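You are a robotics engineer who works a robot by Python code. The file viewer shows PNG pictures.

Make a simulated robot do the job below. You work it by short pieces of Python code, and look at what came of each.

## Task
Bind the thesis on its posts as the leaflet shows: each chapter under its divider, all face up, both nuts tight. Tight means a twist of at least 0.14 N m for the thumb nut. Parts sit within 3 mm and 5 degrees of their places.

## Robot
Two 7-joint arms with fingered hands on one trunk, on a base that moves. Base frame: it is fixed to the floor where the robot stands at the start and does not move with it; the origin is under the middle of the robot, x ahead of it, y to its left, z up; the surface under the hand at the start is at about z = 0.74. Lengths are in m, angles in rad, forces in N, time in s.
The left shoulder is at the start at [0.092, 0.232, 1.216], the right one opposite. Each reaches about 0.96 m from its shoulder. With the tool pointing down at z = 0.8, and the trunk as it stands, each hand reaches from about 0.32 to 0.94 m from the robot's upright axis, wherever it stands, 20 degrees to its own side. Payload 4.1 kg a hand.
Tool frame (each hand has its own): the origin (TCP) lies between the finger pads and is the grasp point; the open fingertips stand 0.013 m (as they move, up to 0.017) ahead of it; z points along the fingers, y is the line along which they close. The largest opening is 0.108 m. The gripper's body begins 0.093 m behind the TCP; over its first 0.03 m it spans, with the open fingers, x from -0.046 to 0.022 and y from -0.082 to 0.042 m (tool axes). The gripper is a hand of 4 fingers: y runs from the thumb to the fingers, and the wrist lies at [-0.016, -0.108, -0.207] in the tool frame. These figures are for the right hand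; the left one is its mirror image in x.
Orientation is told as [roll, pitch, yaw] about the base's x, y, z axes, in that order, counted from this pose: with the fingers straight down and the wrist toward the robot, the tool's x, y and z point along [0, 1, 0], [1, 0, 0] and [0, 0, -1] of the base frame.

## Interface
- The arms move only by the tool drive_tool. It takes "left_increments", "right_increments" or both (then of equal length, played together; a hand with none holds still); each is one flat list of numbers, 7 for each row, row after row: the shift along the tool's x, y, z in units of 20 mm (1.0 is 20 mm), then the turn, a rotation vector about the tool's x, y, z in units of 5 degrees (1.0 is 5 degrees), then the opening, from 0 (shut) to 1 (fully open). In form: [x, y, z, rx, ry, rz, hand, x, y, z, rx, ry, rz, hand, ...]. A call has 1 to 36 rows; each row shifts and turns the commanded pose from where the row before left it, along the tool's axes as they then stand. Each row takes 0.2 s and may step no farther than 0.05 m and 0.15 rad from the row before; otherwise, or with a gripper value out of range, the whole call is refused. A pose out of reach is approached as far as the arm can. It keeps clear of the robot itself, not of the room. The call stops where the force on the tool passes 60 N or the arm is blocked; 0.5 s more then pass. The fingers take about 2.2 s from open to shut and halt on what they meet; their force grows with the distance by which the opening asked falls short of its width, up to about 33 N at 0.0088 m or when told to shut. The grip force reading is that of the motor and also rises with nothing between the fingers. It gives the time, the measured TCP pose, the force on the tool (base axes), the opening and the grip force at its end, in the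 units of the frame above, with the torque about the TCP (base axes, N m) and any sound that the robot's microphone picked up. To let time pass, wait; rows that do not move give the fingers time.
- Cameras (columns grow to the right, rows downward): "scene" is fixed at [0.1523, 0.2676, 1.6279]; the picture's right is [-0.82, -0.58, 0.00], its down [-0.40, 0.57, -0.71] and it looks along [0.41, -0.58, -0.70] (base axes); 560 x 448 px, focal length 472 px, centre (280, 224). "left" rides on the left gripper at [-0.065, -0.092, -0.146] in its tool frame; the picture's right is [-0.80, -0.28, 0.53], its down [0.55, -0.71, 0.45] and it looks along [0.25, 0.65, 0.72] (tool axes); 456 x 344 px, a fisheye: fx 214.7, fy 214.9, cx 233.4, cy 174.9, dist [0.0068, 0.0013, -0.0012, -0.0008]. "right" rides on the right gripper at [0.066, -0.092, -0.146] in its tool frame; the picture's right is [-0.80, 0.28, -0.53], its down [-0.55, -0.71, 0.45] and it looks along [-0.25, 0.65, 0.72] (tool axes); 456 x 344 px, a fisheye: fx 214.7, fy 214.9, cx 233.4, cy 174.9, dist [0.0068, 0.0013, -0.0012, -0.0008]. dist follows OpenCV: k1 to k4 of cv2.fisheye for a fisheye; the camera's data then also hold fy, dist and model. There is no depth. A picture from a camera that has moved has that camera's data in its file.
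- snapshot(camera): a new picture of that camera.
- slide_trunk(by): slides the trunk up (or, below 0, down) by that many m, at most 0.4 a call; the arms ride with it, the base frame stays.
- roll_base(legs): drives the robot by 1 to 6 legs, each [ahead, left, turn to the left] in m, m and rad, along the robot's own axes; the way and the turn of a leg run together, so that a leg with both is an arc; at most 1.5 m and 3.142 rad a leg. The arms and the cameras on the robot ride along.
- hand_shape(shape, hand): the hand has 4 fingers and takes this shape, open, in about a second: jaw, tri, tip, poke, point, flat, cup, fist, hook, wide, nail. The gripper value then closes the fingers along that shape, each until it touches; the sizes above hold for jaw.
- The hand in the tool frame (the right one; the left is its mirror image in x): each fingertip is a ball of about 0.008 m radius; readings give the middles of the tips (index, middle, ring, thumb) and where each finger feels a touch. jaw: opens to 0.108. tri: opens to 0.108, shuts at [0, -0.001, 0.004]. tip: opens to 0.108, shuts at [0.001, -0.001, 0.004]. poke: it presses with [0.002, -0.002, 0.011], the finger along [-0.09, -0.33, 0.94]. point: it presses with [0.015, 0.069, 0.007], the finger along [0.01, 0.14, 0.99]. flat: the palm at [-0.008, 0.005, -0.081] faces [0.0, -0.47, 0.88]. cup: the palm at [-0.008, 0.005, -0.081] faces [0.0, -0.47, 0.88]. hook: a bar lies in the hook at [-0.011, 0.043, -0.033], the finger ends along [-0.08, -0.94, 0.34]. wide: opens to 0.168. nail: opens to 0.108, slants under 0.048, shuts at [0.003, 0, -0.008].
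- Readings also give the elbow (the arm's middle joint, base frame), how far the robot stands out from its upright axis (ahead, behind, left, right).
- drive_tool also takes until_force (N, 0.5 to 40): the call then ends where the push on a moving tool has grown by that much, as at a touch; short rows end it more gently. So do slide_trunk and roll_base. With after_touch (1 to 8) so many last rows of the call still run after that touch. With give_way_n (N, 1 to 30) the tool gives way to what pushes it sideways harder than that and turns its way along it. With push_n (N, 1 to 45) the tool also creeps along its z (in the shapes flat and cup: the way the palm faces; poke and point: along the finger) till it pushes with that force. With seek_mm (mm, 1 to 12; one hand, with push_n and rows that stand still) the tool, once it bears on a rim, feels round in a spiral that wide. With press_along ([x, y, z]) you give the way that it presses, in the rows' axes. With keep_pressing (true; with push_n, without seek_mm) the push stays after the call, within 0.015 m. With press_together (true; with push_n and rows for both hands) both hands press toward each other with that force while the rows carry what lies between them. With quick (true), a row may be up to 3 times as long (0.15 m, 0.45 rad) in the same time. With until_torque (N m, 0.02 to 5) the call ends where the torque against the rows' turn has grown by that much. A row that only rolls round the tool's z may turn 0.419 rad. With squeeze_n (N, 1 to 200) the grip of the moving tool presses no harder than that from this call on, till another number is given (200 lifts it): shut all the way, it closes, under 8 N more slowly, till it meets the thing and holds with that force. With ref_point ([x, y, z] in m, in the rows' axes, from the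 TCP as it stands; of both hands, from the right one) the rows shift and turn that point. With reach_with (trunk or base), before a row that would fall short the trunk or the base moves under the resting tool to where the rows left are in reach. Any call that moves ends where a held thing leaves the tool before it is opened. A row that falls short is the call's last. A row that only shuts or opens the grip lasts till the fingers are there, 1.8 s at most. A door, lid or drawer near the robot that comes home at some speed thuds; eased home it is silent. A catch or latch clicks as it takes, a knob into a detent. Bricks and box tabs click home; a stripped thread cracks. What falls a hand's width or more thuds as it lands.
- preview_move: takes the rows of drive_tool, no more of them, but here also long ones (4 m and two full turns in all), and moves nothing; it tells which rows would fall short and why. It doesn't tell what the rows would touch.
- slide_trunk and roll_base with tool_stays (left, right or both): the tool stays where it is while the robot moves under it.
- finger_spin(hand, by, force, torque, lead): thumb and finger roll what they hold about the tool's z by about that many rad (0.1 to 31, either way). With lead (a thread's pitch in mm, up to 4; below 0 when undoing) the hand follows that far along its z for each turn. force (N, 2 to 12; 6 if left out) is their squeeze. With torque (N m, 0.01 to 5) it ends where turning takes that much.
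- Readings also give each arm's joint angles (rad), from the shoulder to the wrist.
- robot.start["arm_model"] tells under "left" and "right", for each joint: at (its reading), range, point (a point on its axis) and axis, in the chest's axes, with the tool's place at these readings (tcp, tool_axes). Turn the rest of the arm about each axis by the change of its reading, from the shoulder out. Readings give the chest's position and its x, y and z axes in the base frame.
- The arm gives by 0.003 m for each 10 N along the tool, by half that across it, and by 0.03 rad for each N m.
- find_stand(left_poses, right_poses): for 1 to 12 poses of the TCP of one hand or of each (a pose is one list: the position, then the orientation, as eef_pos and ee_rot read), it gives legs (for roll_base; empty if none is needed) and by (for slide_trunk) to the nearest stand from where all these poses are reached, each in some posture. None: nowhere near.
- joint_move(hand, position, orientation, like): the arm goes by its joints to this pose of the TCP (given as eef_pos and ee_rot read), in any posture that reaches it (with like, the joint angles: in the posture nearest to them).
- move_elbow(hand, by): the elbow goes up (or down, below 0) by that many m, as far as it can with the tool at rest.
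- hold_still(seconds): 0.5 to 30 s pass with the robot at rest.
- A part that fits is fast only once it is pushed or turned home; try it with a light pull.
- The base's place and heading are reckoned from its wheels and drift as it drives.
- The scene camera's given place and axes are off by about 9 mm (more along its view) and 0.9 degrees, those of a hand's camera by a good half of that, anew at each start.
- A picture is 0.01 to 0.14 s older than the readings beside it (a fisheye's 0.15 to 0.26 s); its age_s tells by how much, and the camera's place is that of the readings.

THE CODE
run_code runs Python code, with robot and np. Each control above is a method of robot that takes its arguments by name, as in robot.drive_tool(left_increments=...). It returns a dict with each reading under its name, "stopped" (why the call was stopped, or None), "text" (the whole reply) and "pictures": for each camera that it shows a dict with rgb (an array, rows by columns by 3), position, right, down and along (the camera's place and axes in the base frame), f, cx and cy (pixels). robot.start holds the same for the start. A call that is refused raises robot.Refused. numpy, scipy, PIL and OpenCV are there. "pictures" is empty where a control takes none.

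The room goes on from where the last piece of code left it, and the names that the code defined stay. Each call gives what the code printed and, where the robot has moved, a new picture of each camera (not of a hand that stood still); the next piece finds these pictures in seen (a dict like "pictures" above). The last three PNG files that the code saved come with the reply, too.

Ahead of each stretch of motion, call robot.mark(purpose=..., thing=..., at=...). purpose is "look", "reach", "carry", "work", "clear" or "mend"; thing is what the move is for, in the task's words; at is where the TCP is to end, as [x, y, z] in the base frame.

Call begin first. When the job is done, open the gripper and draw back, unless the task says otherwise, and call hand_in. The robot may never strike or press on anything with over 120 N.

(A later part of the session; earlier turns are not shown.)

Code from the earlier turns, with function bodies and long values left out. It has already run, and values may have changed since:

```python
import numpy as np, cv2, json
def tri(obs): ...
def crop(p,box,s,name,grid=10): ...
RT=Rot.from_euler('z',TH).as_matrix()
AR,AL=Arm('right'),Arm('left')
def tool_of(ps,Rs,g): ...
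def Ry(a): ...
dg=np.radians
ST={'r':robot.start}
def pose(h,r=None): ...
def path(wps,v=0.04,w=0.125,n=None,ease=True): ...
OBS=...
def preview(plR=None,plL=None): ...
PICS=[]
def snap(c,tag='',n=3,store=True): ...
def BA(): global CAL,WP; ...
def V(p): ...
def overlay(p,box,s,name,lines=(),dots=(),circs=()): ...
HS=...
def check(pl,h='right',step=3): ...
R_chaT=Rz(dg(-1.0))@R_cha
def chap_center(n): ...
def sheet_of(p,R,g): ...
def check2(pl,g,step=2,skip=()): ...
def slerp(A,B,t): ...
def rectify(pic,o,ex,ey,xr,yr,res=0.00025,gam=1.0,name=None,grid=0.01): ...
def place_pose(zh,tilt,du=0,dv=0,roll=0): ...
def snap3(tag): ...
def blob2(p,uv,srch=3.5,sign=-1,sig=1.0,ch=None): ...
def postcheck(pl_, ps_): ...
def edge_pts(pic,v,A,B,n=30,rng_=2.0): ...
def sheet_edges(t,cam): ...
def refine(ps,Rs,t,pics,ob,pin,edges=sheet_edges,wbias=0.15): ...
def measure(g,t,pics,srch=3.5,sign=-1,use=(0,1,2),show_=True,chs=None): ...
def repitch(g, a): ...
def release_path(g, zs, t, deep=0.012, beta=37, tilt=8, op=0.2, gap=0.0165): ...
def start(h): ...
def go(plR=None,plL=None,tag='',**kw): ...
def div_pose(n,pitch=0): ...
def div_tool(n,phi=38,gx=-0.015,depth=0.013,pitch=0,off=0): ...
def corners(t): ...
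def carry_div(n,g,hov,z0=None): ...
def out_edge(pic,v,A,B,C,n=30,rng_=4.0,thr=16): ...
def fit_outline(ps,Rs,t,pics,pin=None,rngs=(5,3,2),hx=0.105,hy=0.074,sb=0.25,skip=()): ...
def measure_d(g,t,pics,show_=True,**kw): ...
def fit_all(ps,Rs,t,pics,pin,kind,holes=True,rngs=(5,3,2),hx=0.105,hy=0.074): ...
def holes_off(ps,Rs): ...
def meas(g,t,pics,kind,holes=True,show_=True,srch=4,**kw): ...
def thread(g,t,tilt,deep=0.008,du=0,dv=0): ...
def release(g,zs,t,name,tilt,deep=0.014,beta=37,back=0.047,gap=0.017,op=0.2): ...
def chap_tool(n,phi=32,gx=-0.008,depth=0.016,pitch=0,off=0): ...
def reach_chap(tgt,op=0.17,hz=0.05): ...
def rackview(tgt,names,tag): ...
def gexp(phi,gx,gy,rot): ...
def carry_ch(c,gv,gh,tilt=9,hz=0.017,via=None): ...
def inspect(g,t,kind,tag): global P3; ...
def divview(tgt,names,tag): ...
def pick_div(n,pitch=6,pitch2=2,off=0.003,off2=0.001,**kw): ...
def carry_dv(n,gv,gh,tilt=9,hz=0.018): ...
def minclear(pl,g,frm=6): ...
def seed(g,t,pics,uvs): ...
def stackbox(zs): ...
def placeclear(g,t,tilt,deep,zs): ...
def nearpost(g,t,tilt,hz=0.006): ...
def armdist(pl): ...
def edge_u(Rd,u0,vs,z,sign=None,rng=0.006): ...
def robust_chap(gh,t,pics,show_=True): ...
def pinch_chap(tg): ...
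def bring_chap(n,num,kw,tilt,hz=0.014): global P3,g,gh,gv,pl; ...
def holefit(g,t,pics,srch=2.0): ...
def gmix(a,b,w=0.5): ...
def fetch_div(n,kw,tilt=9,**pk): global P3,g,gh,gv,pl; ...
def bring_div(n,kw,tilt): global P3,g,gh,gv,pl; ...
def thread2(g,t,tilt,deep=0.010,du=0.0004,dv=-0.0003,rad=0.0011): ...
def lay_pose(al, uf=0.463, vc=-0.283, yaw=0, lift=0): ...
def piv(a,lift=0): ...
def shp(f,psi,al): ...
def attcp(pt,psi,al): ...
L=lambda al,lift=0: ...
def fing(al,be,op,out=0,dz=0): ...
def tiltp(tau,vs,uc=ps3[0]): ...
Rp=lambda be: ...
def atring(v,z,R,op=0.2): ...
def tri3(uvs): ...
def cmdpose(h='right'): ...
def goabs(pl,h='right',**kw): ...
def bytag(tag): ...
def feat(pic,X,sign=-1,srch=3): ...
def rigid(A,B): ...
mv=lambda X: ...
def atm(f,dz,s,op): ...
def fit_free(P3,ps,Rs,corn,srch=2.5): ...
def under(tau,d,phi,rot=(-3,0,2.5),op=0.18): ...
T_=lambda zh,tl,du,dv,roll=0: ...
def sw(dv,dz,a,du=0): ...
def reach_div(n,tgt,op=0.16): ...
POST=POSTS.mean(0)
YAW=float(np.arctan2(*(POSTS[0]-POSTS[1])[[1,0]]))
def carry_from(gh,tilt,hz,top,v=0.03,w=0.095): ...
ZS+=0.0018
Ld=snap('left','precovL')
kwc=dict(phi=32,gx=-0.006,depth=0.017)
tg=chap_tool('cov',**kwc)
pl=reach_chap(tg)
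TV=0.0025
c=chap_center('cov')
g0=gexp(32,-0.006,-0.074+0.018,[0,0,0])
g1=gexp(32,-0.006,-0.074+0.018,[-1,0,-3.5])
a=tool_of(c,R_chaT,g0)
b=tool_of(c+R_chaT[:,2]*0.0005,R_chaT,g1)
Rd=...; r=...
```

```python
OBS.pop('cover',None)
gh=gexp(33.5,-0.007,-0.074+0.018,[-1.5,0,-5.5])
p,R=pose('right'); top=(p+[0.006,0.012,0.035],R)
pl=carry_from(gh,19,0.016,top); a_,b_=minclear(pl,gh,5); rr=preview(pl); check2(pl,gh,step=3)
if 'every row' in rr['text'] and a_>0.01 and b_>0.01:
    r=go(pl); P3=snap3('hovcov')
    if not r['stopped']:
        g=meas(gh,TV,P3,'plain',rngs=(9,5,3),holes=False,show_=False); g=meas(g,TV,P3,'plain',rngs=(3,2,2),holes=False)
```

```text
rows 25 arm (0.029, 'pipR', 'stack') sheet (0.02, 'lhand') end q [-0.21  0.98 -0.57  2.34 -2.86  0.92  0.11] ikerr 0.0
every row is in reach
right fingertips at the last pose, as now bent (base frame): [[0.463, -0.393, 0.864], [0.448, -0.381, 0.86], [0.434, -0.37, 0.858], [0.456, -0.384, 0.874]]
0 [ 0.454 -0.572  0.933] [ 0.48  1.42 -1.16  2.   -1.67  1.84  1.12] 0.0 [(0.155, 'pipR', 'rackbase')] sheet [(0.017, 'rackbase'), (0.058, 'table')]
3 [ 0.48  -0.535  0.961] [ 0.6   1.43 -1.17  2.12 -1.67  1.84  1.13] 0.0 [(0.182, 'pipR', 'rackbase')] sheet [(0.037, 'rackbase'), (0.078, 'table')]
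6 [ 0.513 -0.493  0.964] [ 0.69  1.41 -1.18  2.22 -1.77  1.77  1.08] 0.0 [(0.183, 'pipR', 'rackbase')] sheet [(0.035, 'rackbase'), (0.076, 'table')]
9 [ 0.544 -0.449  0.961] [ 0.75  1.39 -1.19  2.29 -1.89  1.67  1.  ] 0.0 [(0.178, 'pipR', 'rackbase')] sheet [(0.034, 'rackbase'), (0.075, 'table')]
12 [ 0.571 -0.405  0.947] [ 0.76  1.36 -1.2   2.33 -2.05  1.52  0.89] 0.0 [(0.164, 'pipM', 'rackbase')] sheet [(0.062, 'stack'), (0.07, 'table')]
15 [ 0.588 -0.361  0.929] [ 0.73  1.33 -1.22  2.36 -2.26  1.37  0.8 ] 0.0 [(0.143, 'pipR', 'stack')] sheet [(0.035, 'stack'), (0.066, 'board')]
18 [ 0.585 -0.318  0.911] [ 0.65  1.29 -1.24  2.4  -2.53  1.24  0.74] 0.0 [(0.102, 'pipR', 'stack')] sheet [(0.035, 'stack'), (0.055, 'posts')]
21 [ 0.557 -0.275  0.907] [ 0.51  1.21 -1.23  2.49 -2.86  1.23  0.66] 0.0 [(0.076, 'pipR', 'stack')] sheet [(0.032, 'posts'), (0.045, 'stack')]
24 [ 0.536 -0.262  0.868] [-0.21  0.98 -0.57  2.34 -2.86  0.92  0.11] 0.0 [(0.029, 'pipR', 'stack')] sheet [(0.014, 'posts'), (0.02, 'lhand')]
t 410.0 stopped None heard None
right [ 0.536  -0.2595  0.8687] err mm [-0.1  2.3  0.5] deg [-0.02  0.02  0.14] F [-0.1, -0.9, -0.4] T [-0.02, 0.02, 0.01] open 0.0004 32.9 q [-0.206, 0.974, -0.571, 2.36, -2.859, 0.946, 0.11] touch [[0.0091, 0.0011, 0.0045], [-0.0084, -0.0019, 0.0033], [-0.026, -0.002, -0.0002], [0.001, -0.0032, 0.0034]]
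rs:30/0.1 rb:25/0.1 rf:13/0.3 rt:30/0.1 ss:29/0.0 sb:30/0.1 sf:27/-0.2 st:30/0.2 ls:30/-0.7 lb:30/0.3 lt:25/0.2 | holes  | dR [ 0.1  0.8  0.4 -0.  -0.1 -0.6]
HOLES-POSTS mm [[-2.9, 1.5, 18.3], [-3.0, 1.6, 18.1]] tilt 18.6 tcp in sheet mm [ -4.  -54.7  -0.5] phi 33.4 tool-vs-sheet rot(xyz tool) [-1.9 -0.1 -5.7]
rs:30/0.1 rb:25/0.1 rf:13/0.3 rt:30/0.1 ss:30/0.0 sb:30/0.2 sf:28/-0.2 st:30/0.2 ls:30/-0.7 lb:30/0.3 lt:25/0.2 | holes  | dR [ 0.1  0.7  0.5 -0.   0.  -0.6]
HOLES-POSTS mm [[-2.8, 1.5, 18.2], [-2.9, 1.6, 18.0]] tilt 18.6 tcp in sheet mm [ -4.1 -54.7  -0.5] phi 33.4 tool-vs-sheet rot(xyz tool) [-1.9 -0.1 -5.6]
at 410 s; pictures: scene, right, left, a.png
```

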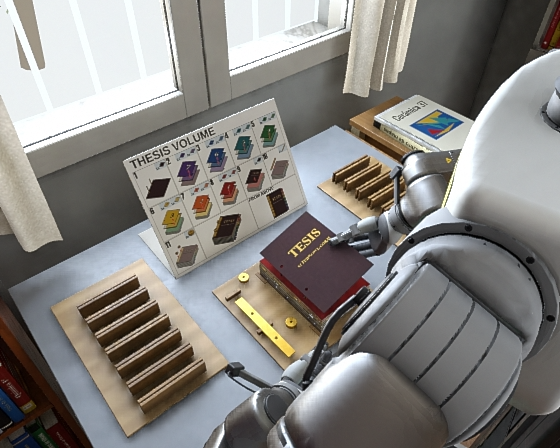

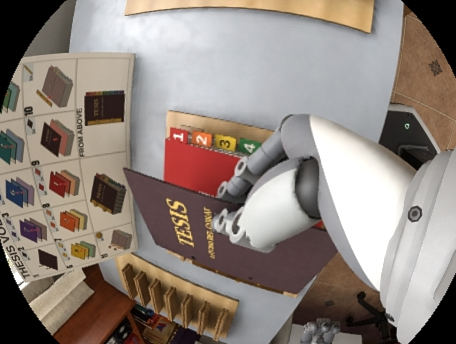

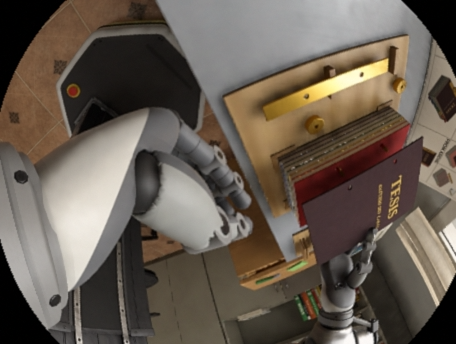

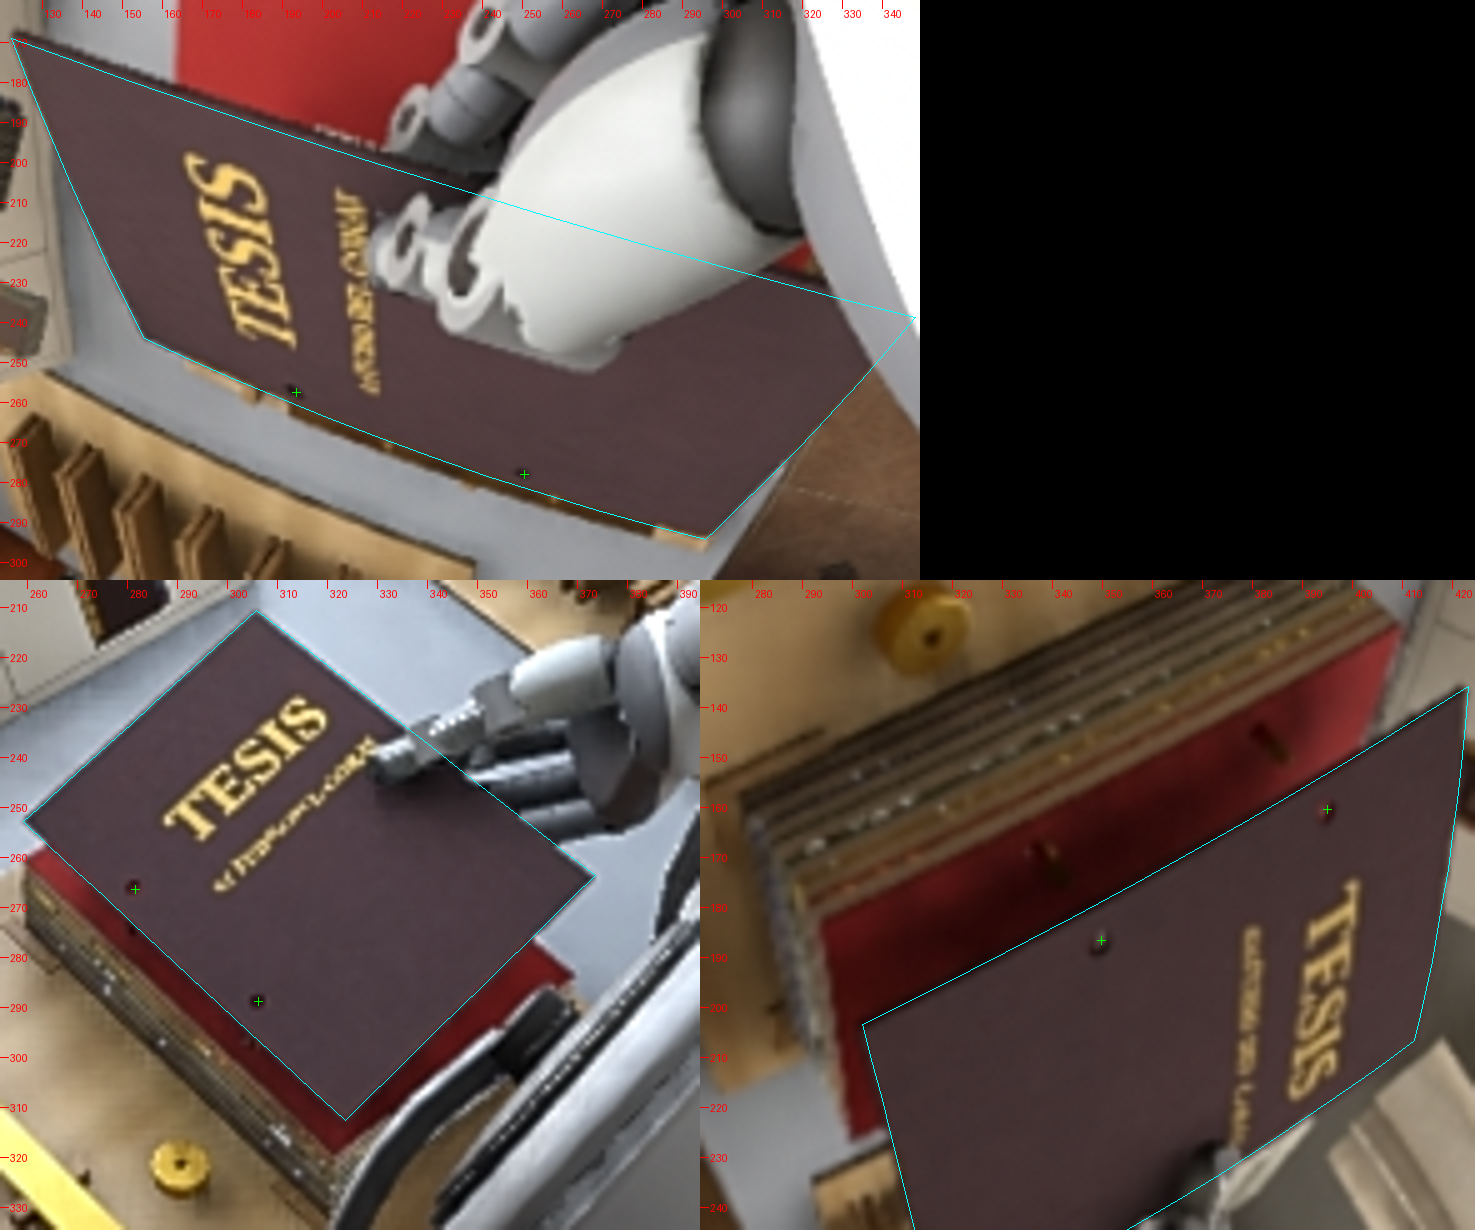

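```python
for tl in (17,18,19): print(tl,placeclear(g,TV,tl,0.008,ZS)[0])
r=thread2(g,TV,18.5,deep=0.008,du=0.0005,dv=-0.0004)
g2=inspect(g,TV,'plain','thcov')
```

```text
17 [(0.0011, 'pipR'), (0.0077, 'pipM')]
18 [(0.0035, 'pipR'), (0.0096, 'pipM')]
19 [(0.0058, 'pipR'), (0.0116, 'pipM')]
t 412.5 stopped None heard None
right [ 0.5393 -0.2629  0.8439] err mm [-0.3 -1.4  0.3] deg [-0.06 -0.09  0.  ] F [0.7, -2.2, 0.8] T [0.05, 0.04, 0.01] open 0.0004 33.1 q [-0.311, 0.853, -0.461, 2.265, -2.806, 0.883, -0.094] touch [[0.0095, 0.0005, 0.0047], [-0.0087, -0.0012, 0.003], [-0.0258, -0.0026, -0.0001], [0.0008, -0.0021, 0.003]]
rs:30/0.0 rb:25/0.1 rf:13/0.2 rt:30/0.1 ss:30/0.1 sb:30/0.1 sf:27/-0.1 st:30/0.1 ls:30/-0.6 lb:30/0.3 lt:30/0.2 | holes  | dR [-0.7  0.8  0.5  0.9  0.7  0.4]
HOLES-POSTS mm [[-0.3, 1.5, -0.8], [-0.4, 1.3, -0.9]] tilt 15.2 tcp in sheet mm [ -3.7 -56.2  -0.1] phi 33.6 tool-vs-sheet rot(xyz tool) [-4.7 -0.3 -7.5]
at 412 s; pictures: scene, right, a.png
```

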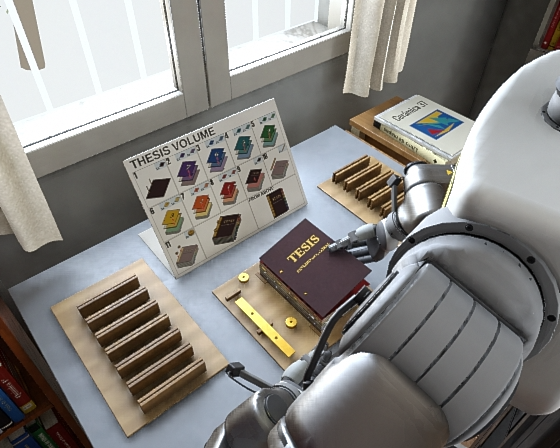

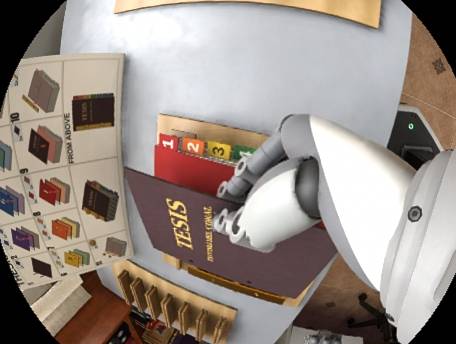

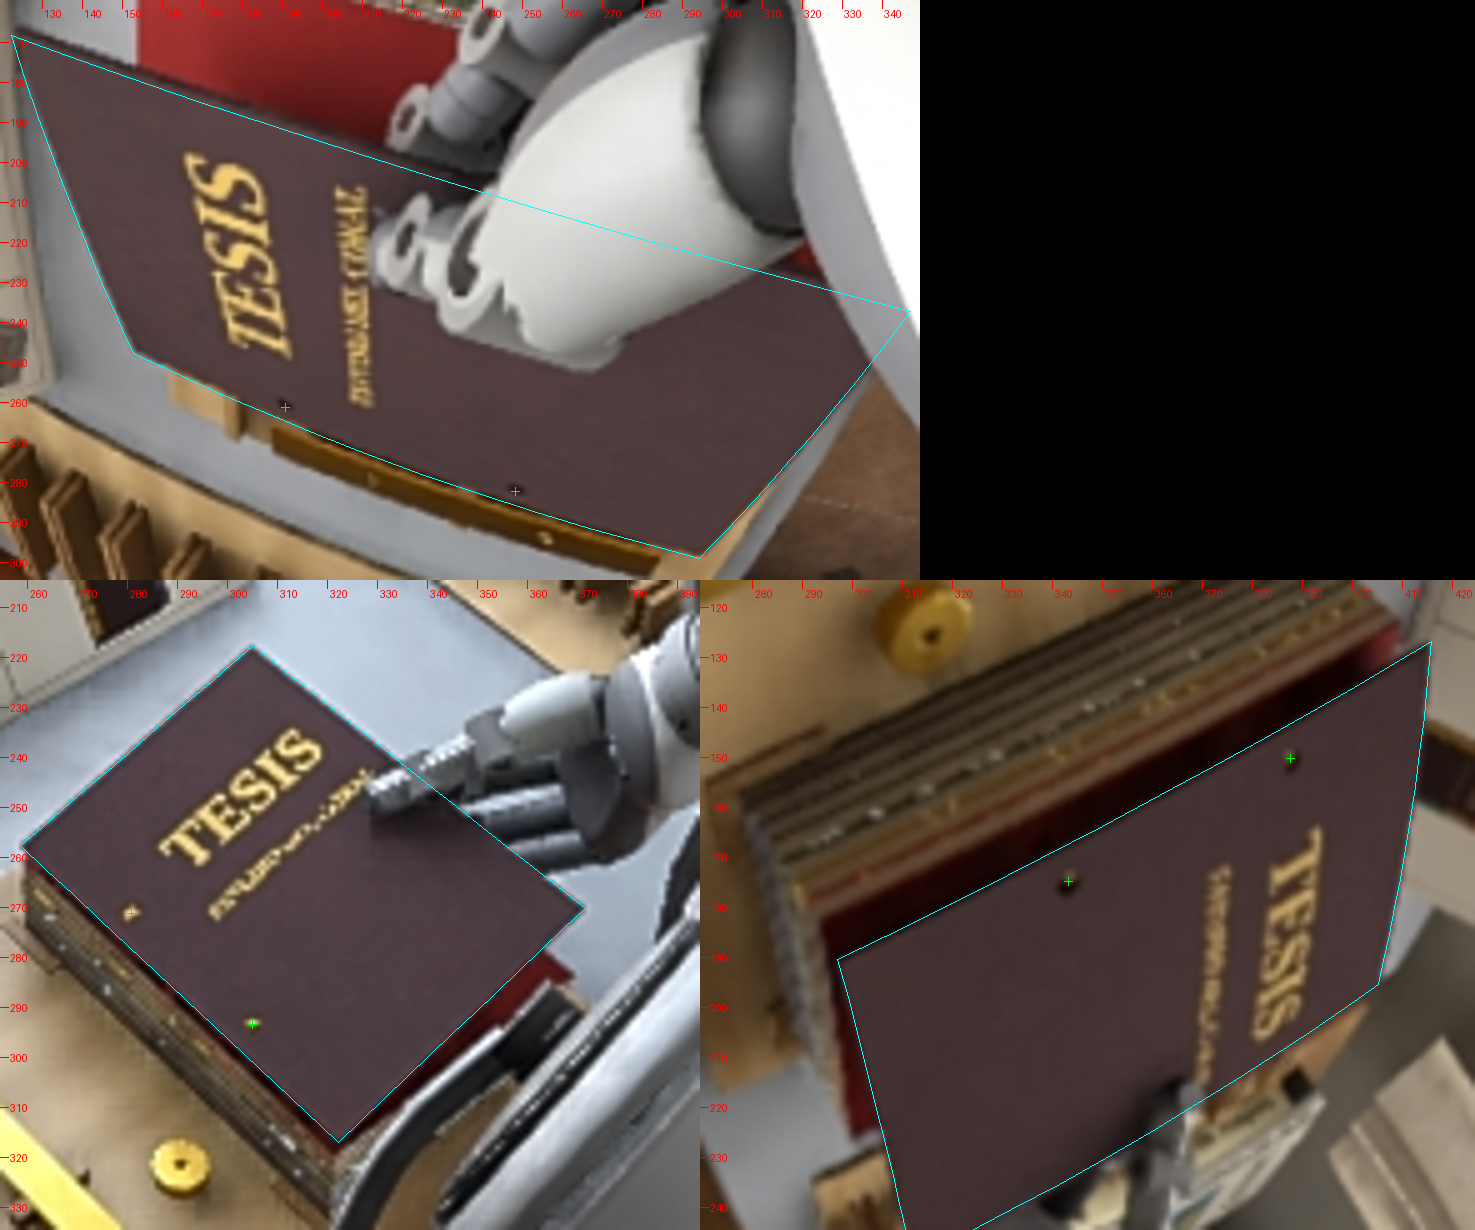

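```python
p0,R0=cmdpose('right')
W=lambda a,b,z:(p0+np.array([a,b,z])*1e-3,R0,0)
pl=[W(0.5,-0.6,3),W(0.8,-1.2,4),W(1.6,-1.8,3.5),W(0.8,-2.6,3),W(0.0,-1.8,2.2),W(0.6,-1.2,1.4),W(0.6,-1.4,0)]
r=goabs(pl)
g3=inspect(g,TV,'plain','thcov2')
```

```text
t 414.4 stopped None heard None
right [ 0.5396 -0.2633  0.8443] err mm [-0.2 -0.9  1.1] deg [-0.17 -0.11  0.  ] F [0.5, -0.4, 0.0] T [-0.06, 0.03, -0.02] open 0.0004 33.0 q [-0.314, 0.855, -0.459, 2.267, -2.806, 0.881, -0.096] touch [[0.0091, 0.0014, 0.0047], [-0.0096, -0.0008, 0.0023], [-0.0259, -0.0026, 0.0], [0.0014, -0.003, 0.003]]
rs:30/0.1 rb:26/0.1 rf:13/0.0 rt:30/-0.0 ss:30/-0.0 sb:30/0.6 sf:30/-0.1 st:30/-0.2 ls:30/-0.4 lb:30/-0.3 lt:29/0.1 | holes  | dR [-0.4  0.2  0.4  0.3  0.5 -1.2]
HOLES-POSTS mm [[0.5, -0.2, -4.6], [0.4, 0.1, -4.3]] tilt 17.6 tcp in sheet mm [ -3.8 -56.3  -0.8] phi 33.3 tool-vs-sheet rot(xyz tool) [-2.6 -0.2 -6.5]
at 414 s; pictures: scene, left, a.png
```

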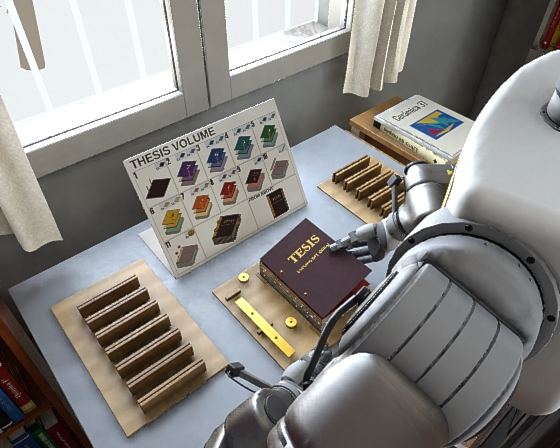

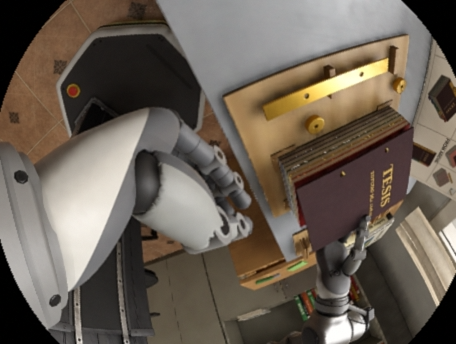

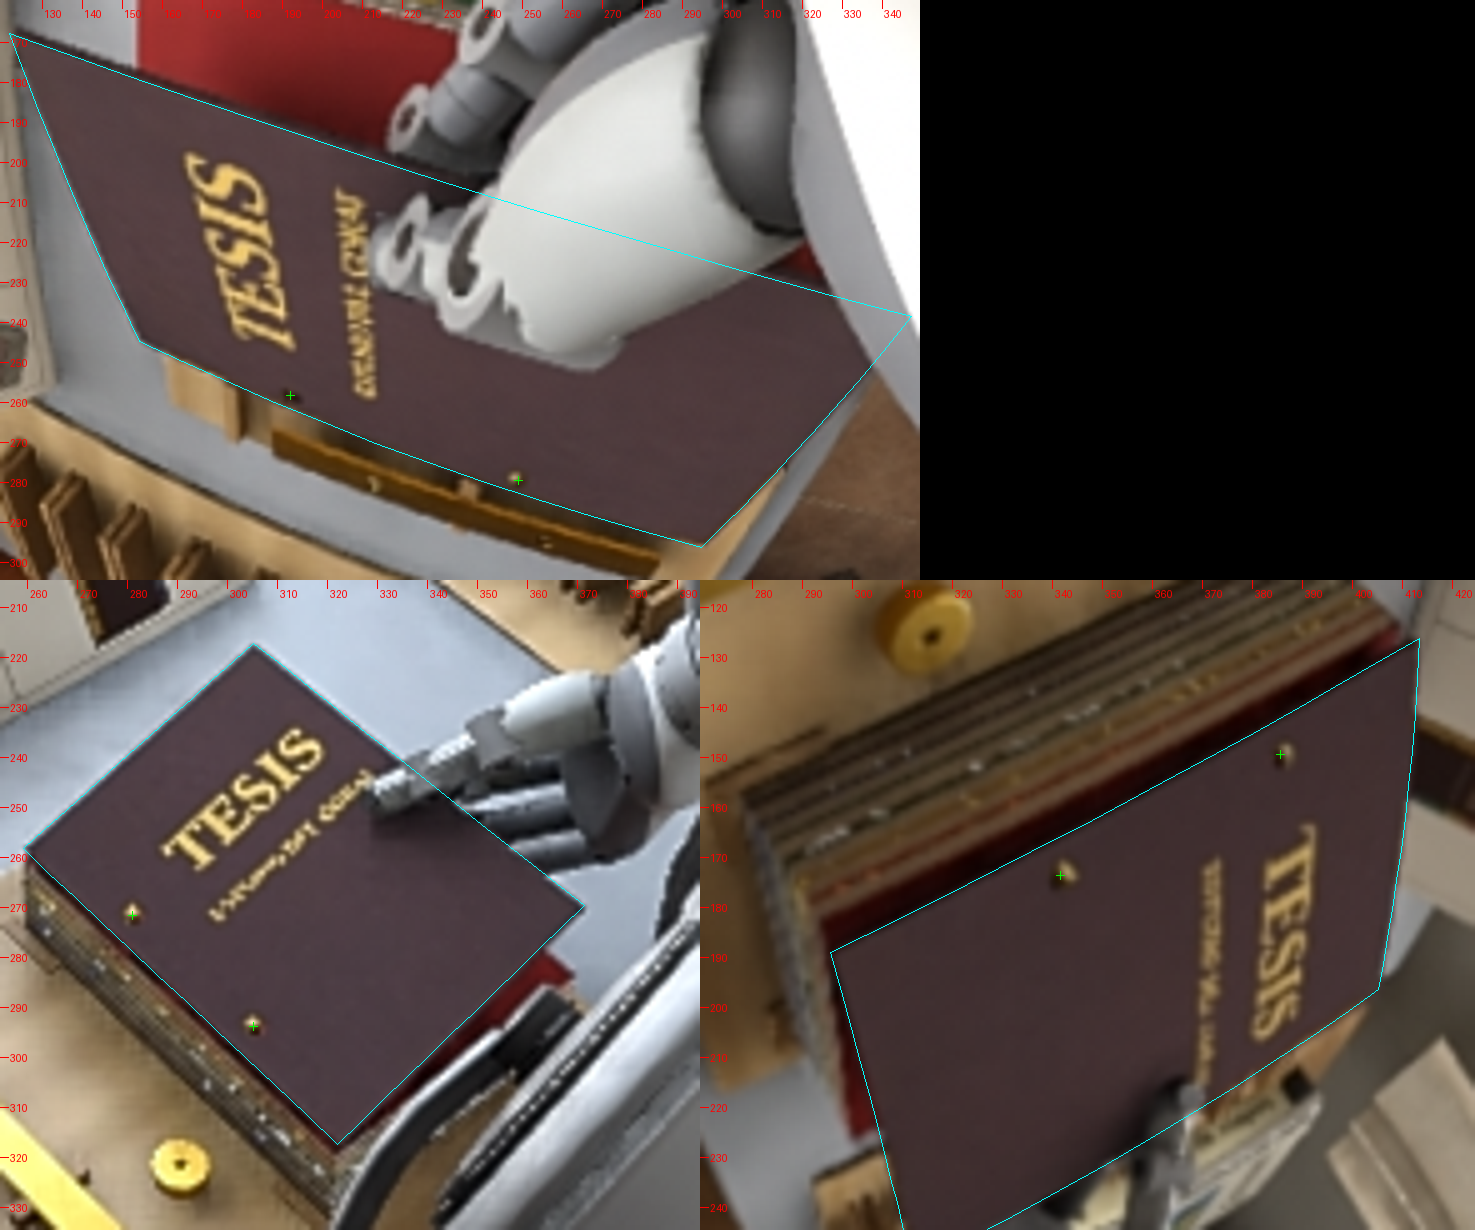

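```python
g=g3
print(placeclear(g,TV,17.6,0.008,ZS)[0])
r=release(g,ZS,TV,'front cover',17.6,deep=0.007,back=0.046,gap=0.022); ZS+=0.0025; OBS['stack']=stackbox(ZS)
P3=snap3('relcov')
```

```text
[(0.0035, 'pipR'), (0.011, 'pipM')]
t 416.7 stopped None heard None
right [ 0.5458 -0.2592  0.835 ] err mm [-0.6  0.4 -0.6] deg [-0.15 -0.02  0.05] F [0.2, 0.3, -1.1] T [0.0, 0.0, -0.03] open 0.0235 0.1 q [-0.073, 0.798, -0.456, 2.208, -2.48, 1.401, -0.014] touch [None, None, [-0.0276, 0.0127, -0.002], None]
t 418.4 stopped None heard None
right [ 0.5457 -0.3106  0.856 ] err mm [-0.6 -2.   0.4] deg [-0.15 -0.02  0.05] F [0.0, -0.2, -0.4] T [0.01, 0.01, 0.0] open 0.0231 0.1 q [-0.155, 0.944, -0.361, 2.241, -2.354, 1.319, -0.054] touch None
at 418 s; pictures: scene, right
```

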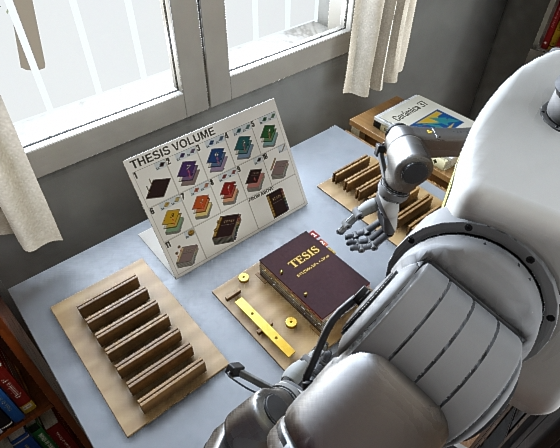

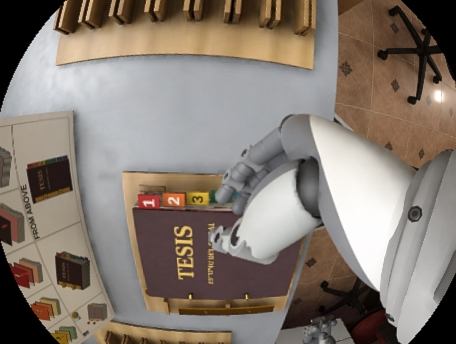

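```python
S_=snap('scene','sbar',n=6); L_=snap('left','lbar',n=6); R_=snap('right','rbar',n=6)
crop(S_,(205,245,325,365),9,'a.png'); crop(L_,(245,30,425,190),7,'b.png'); crop(S_,(140,170,310,280),8,'c.png')
```

```text
at 418 s; pictures: a.png, b.png, c.png
```

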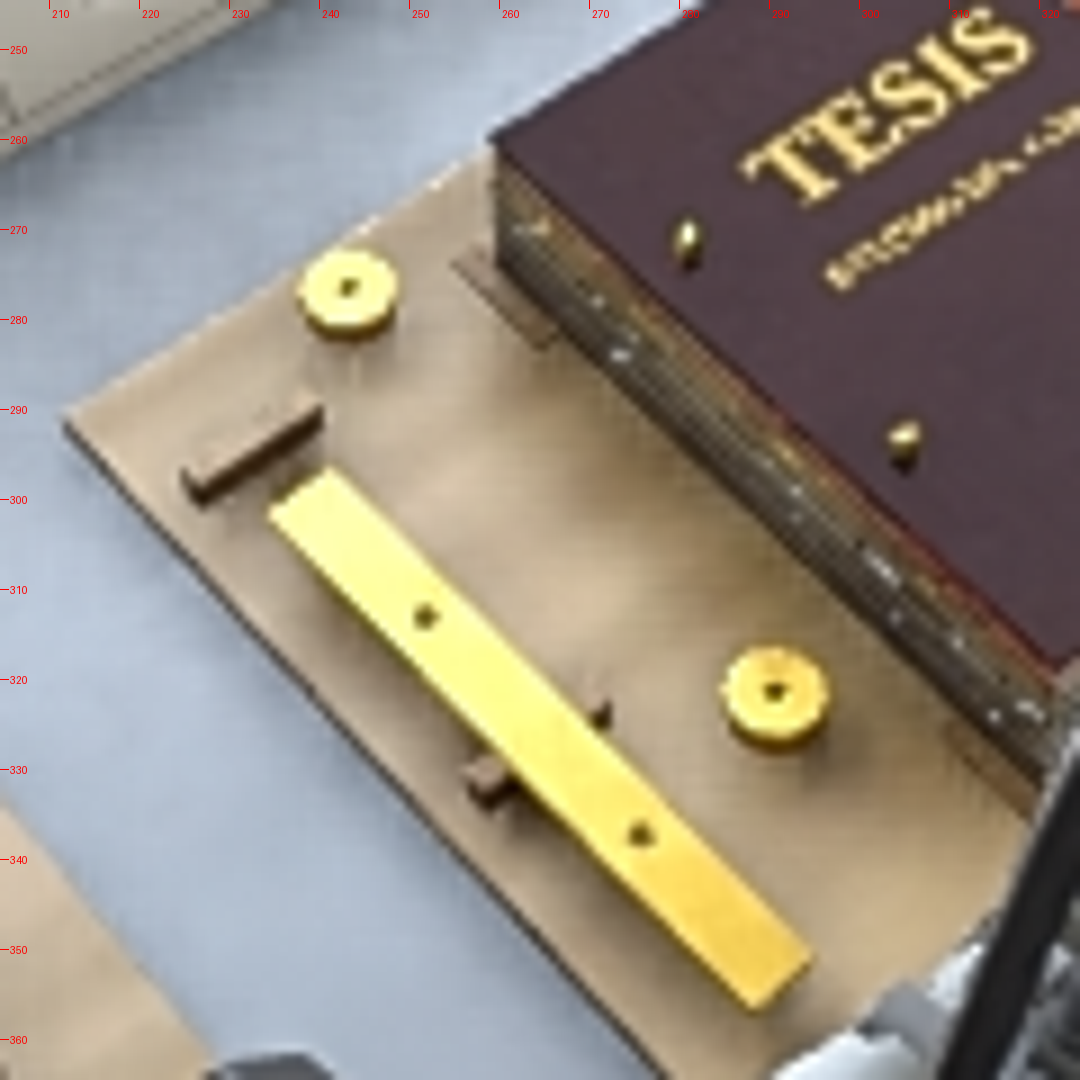

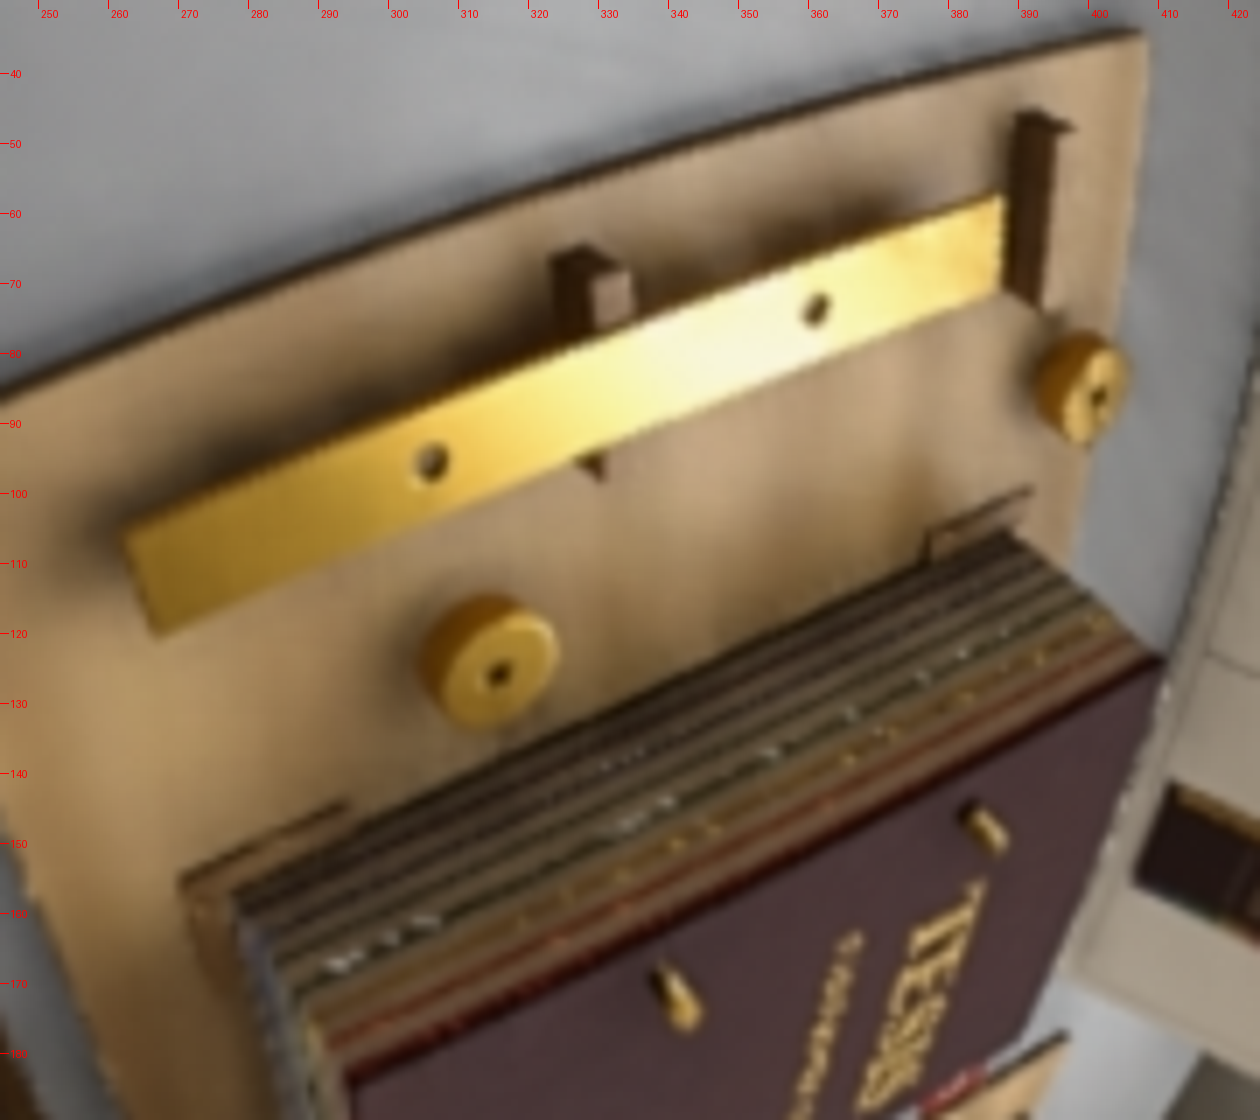

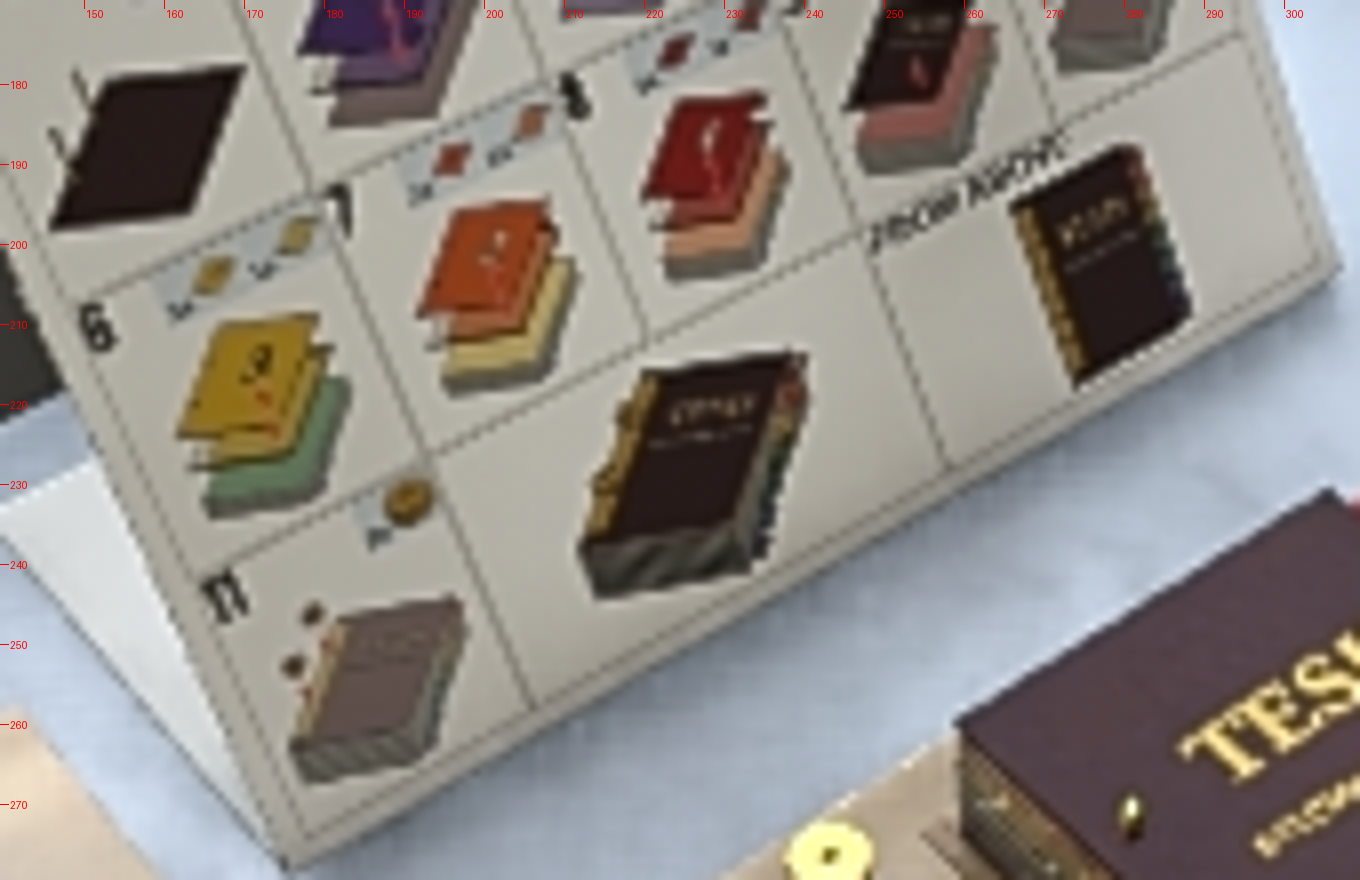

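```python
vS,vL,vR=V(S_),V(L_),V(R_)
def tr2(a,b):
    X,e=tri([(vS,*a),(vL,*b)]); return X,e
def B(p,uv,sign=-1,srch=2.5): return blob2(p,np.array(uv,float),srch=srch,sign=sign)[0]
for nm,a,b in [('h1',B(S_,(251.7,313)),B(L_,(361,73.7))),('h2',B(S_,(275.7,337.2)),B(L_,(306.2,95.5))),('n1',B(S_,(243.2,276.4)),B(L_,(401.3,86))),('n2',B(S_,(290.6,321.3)),B(L_,(315.8,125.8))),
   ('cFL',(234.2,301.5),(387.8,57.0)),('cFR',(241.2,296.0),(387.5,71.0)),('cNL',(288.5,356.8),(262.2,106.5)),('cNR',(294.8,351.2),(267.0,120.6)),
   ('sup1 NL',(258.5,332),(329,68.5)),('sup1 FL',(256,329.7),(334,67.7)),('boardFL',(211.5,291.5),(407.8,35)),('cov FL',(259,259.7),(410.5,124)),('tip1',(281,270.2),(387,149.5)),('tip2',(305.2,292.8),(342.8,174.7))]:
    X,e=tr2(a,b); print(nm,X,e)
print(HS); print(POST,YAW,ZS)
crop(R_,(150,275,290,335),9,'a.png')
print([ (p['cam'],p['tag']) for p in PICS[:30]])
```

```text
h1 [ 0.5644 -0.0505  0.7643] [array([0.2, 0. ]), array([ 0.2, -0.3])]
h2 [ 0.4836 -0.0501  0.7675] [array([-0.2, -0.2]), array([-0.4,  0.1])]
n1 [ 0.6605 -0.0997  0.7604] [array([ 0.2, -0. ]), array([ 0.1, -0.2])]
n2 [ 0.4955 -0.1026  0.7615] [array([-0., -0.]), array([-0.1,  0. ])]
cFL [ 0.6156 -0.0404  0.7619] [array([ 0.2, -0. ]), array([ 0.1, -0.3])]
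cFR [ 0.6173 -0.0613  0.7623] [array([ 0.2, -0. ]), array([ 0.1, -0.3])]
cNL [ 0.4357 -0.0443  0.7607] [array([-0.1, -0.5]), array([-0.9, -0.2])]
cNR [ 0.4356 -0.0612  0.7639] [array([-0.1, -0.4]), array([-0.9, -0.1])]
sup1 NL [ 0.5224 -0.0348  0.7559] [array([-0.1, -0. ]), array([-0.2,  0.1])]
sup1 FL [ 0.5281 -0.0337  0.7587] [array([0.3, 0.1]), array([ 0.4, -0.4])]
boardFL [ 0.6821 -0.0238  0.7458] [array([ 0.5, -0.2]), array([ 0.1, -0.9])]
cov FL [ 0.6494 -0.1396  0.8004] [array([0.2, 0. ]), array([ 0.2, -0.3])]
tip1 [ 0.587  -0.1526  0.8105] [array([-0.1, -0. ]), array([-0.1,  0. ])]
tip2 [ 0.5047 -0.1509  0.8123] [array([0., 0.]), array([ 0.1, -0. ])]
{'cam': ([0.07, -0.099, -0.155], 0.02), 'ring': ([-0.016, -0.062, -0.146], 0.037), 'palm': ([-0.013, -0.02, -0.1], 0.038), 'knI': ([0.01, 0.022, -0.072], 0.017), 'knR': ([-0.032, 0.022, -0.072], 0.017), 'pipI': ([0.009, 0.036, -0.03], 0.01), 'pipM': ([-0.01, 0.041, -0.034], 0.01), 'pipR': ([-0.03, 0.037, -0.034], 0.01), 'thenar': ([-0.005, -0.045, -0.065], 0.024), 'wrist': ([-0.016, -0.108, -0.207], 0.05)}
[ 0.5433 -0.1503  0.8138] -0.0015414835269432386 0.7997000000000001
[('scene', 'hoverB'), ('right', 'hoverB'), ('left', 'obs0'), ('right', 'hoverE'), ('scene', 'touchE'), ('right', 'touchE'), ('left', 'touchE'), ('right', 'gripE'), ('right', 'liftE'), ('scene', 'liftE'), ('left', 'liftE'), ('right', 'mend1'), ('scene', 'mend1'), ('left', 'mend1'), ('right', 'mend2'), ('scene', 'mend2'), ('left', 'mend2'), ('right', 'mend3'), ('right', 'mend3'), ('left', 'mend3'), ('scene', 'mend3'), ('right', 'grip2'), ('right', 'lift2'), ('right', 'mid7'), ('scene', 'mid7'), ('left', 'mid7'), ('right', 'hov7'), ('scene', 'hov7'), ('left', 'hov7'), ('right', 'near7')]
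at 418 s; pictures: a.png
```

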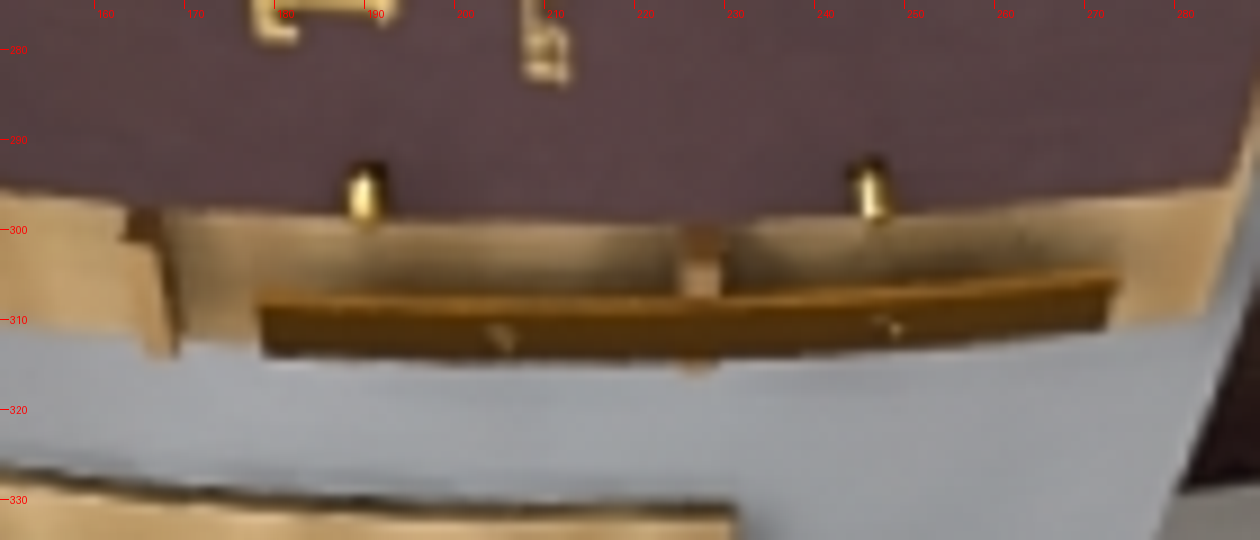

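```python
print(ST['r']['right_fingertips'],ST['r']['right_opening'],ST['r']['left_fingertips'],ST['r']['left_opening'])
print(AR.lo if hasattr(AR,'lo') else AR.__dict__.keys(), getattr(AR,'hi',None))
ZB=0.762
for p_,nm in((S_,'a.png'),(L_,'b.png')):
    rectify(p_,np.array([0,0,ZB]),np.array([1,0,0.]),np.array([0,1,0.]),(0.42,0.69),(-0.125,-0.02),res=0.0002,name=nm)
def Rdown(psi,th=0):
    y=np.array([np.cos(psi),np.sin(psi),0]); z=np.array([0,0,-1.]); return np.array([np.cross(y,z),y,z]).T@Ry(th)
print(Rdown(dg(90),dg(5)))
```

```text
[[0.0089, 0.0181, 0.0036], [-0.0104, 0.0187, 0.0033], [-0.0285, 0.0189, 0.0002], [-0.0017, -0.0182, 0.0031]] 0.0231 [[-0.0082, 0.0108, 0.0043], [0.0107, 0.0096, 0.0041], [0.0271, 0.011, -0.0008], [-0.0013, -0.0109, 0.003]] 0.0063
[-1.1519 -0.4014 -2.5656  0.0349 -2.8623 -2.0071 -3.002 ] [2.9671 2.5656 2.5656 2.5133 2.8623 2.0071 3.002 ]
[[-0.9962  0.     -0.0872]
 [ 0.      1.      0.    ]
 [ 0.0872  0.     -0.9962]]
at 418 s; pictures: a.png, b.png
```

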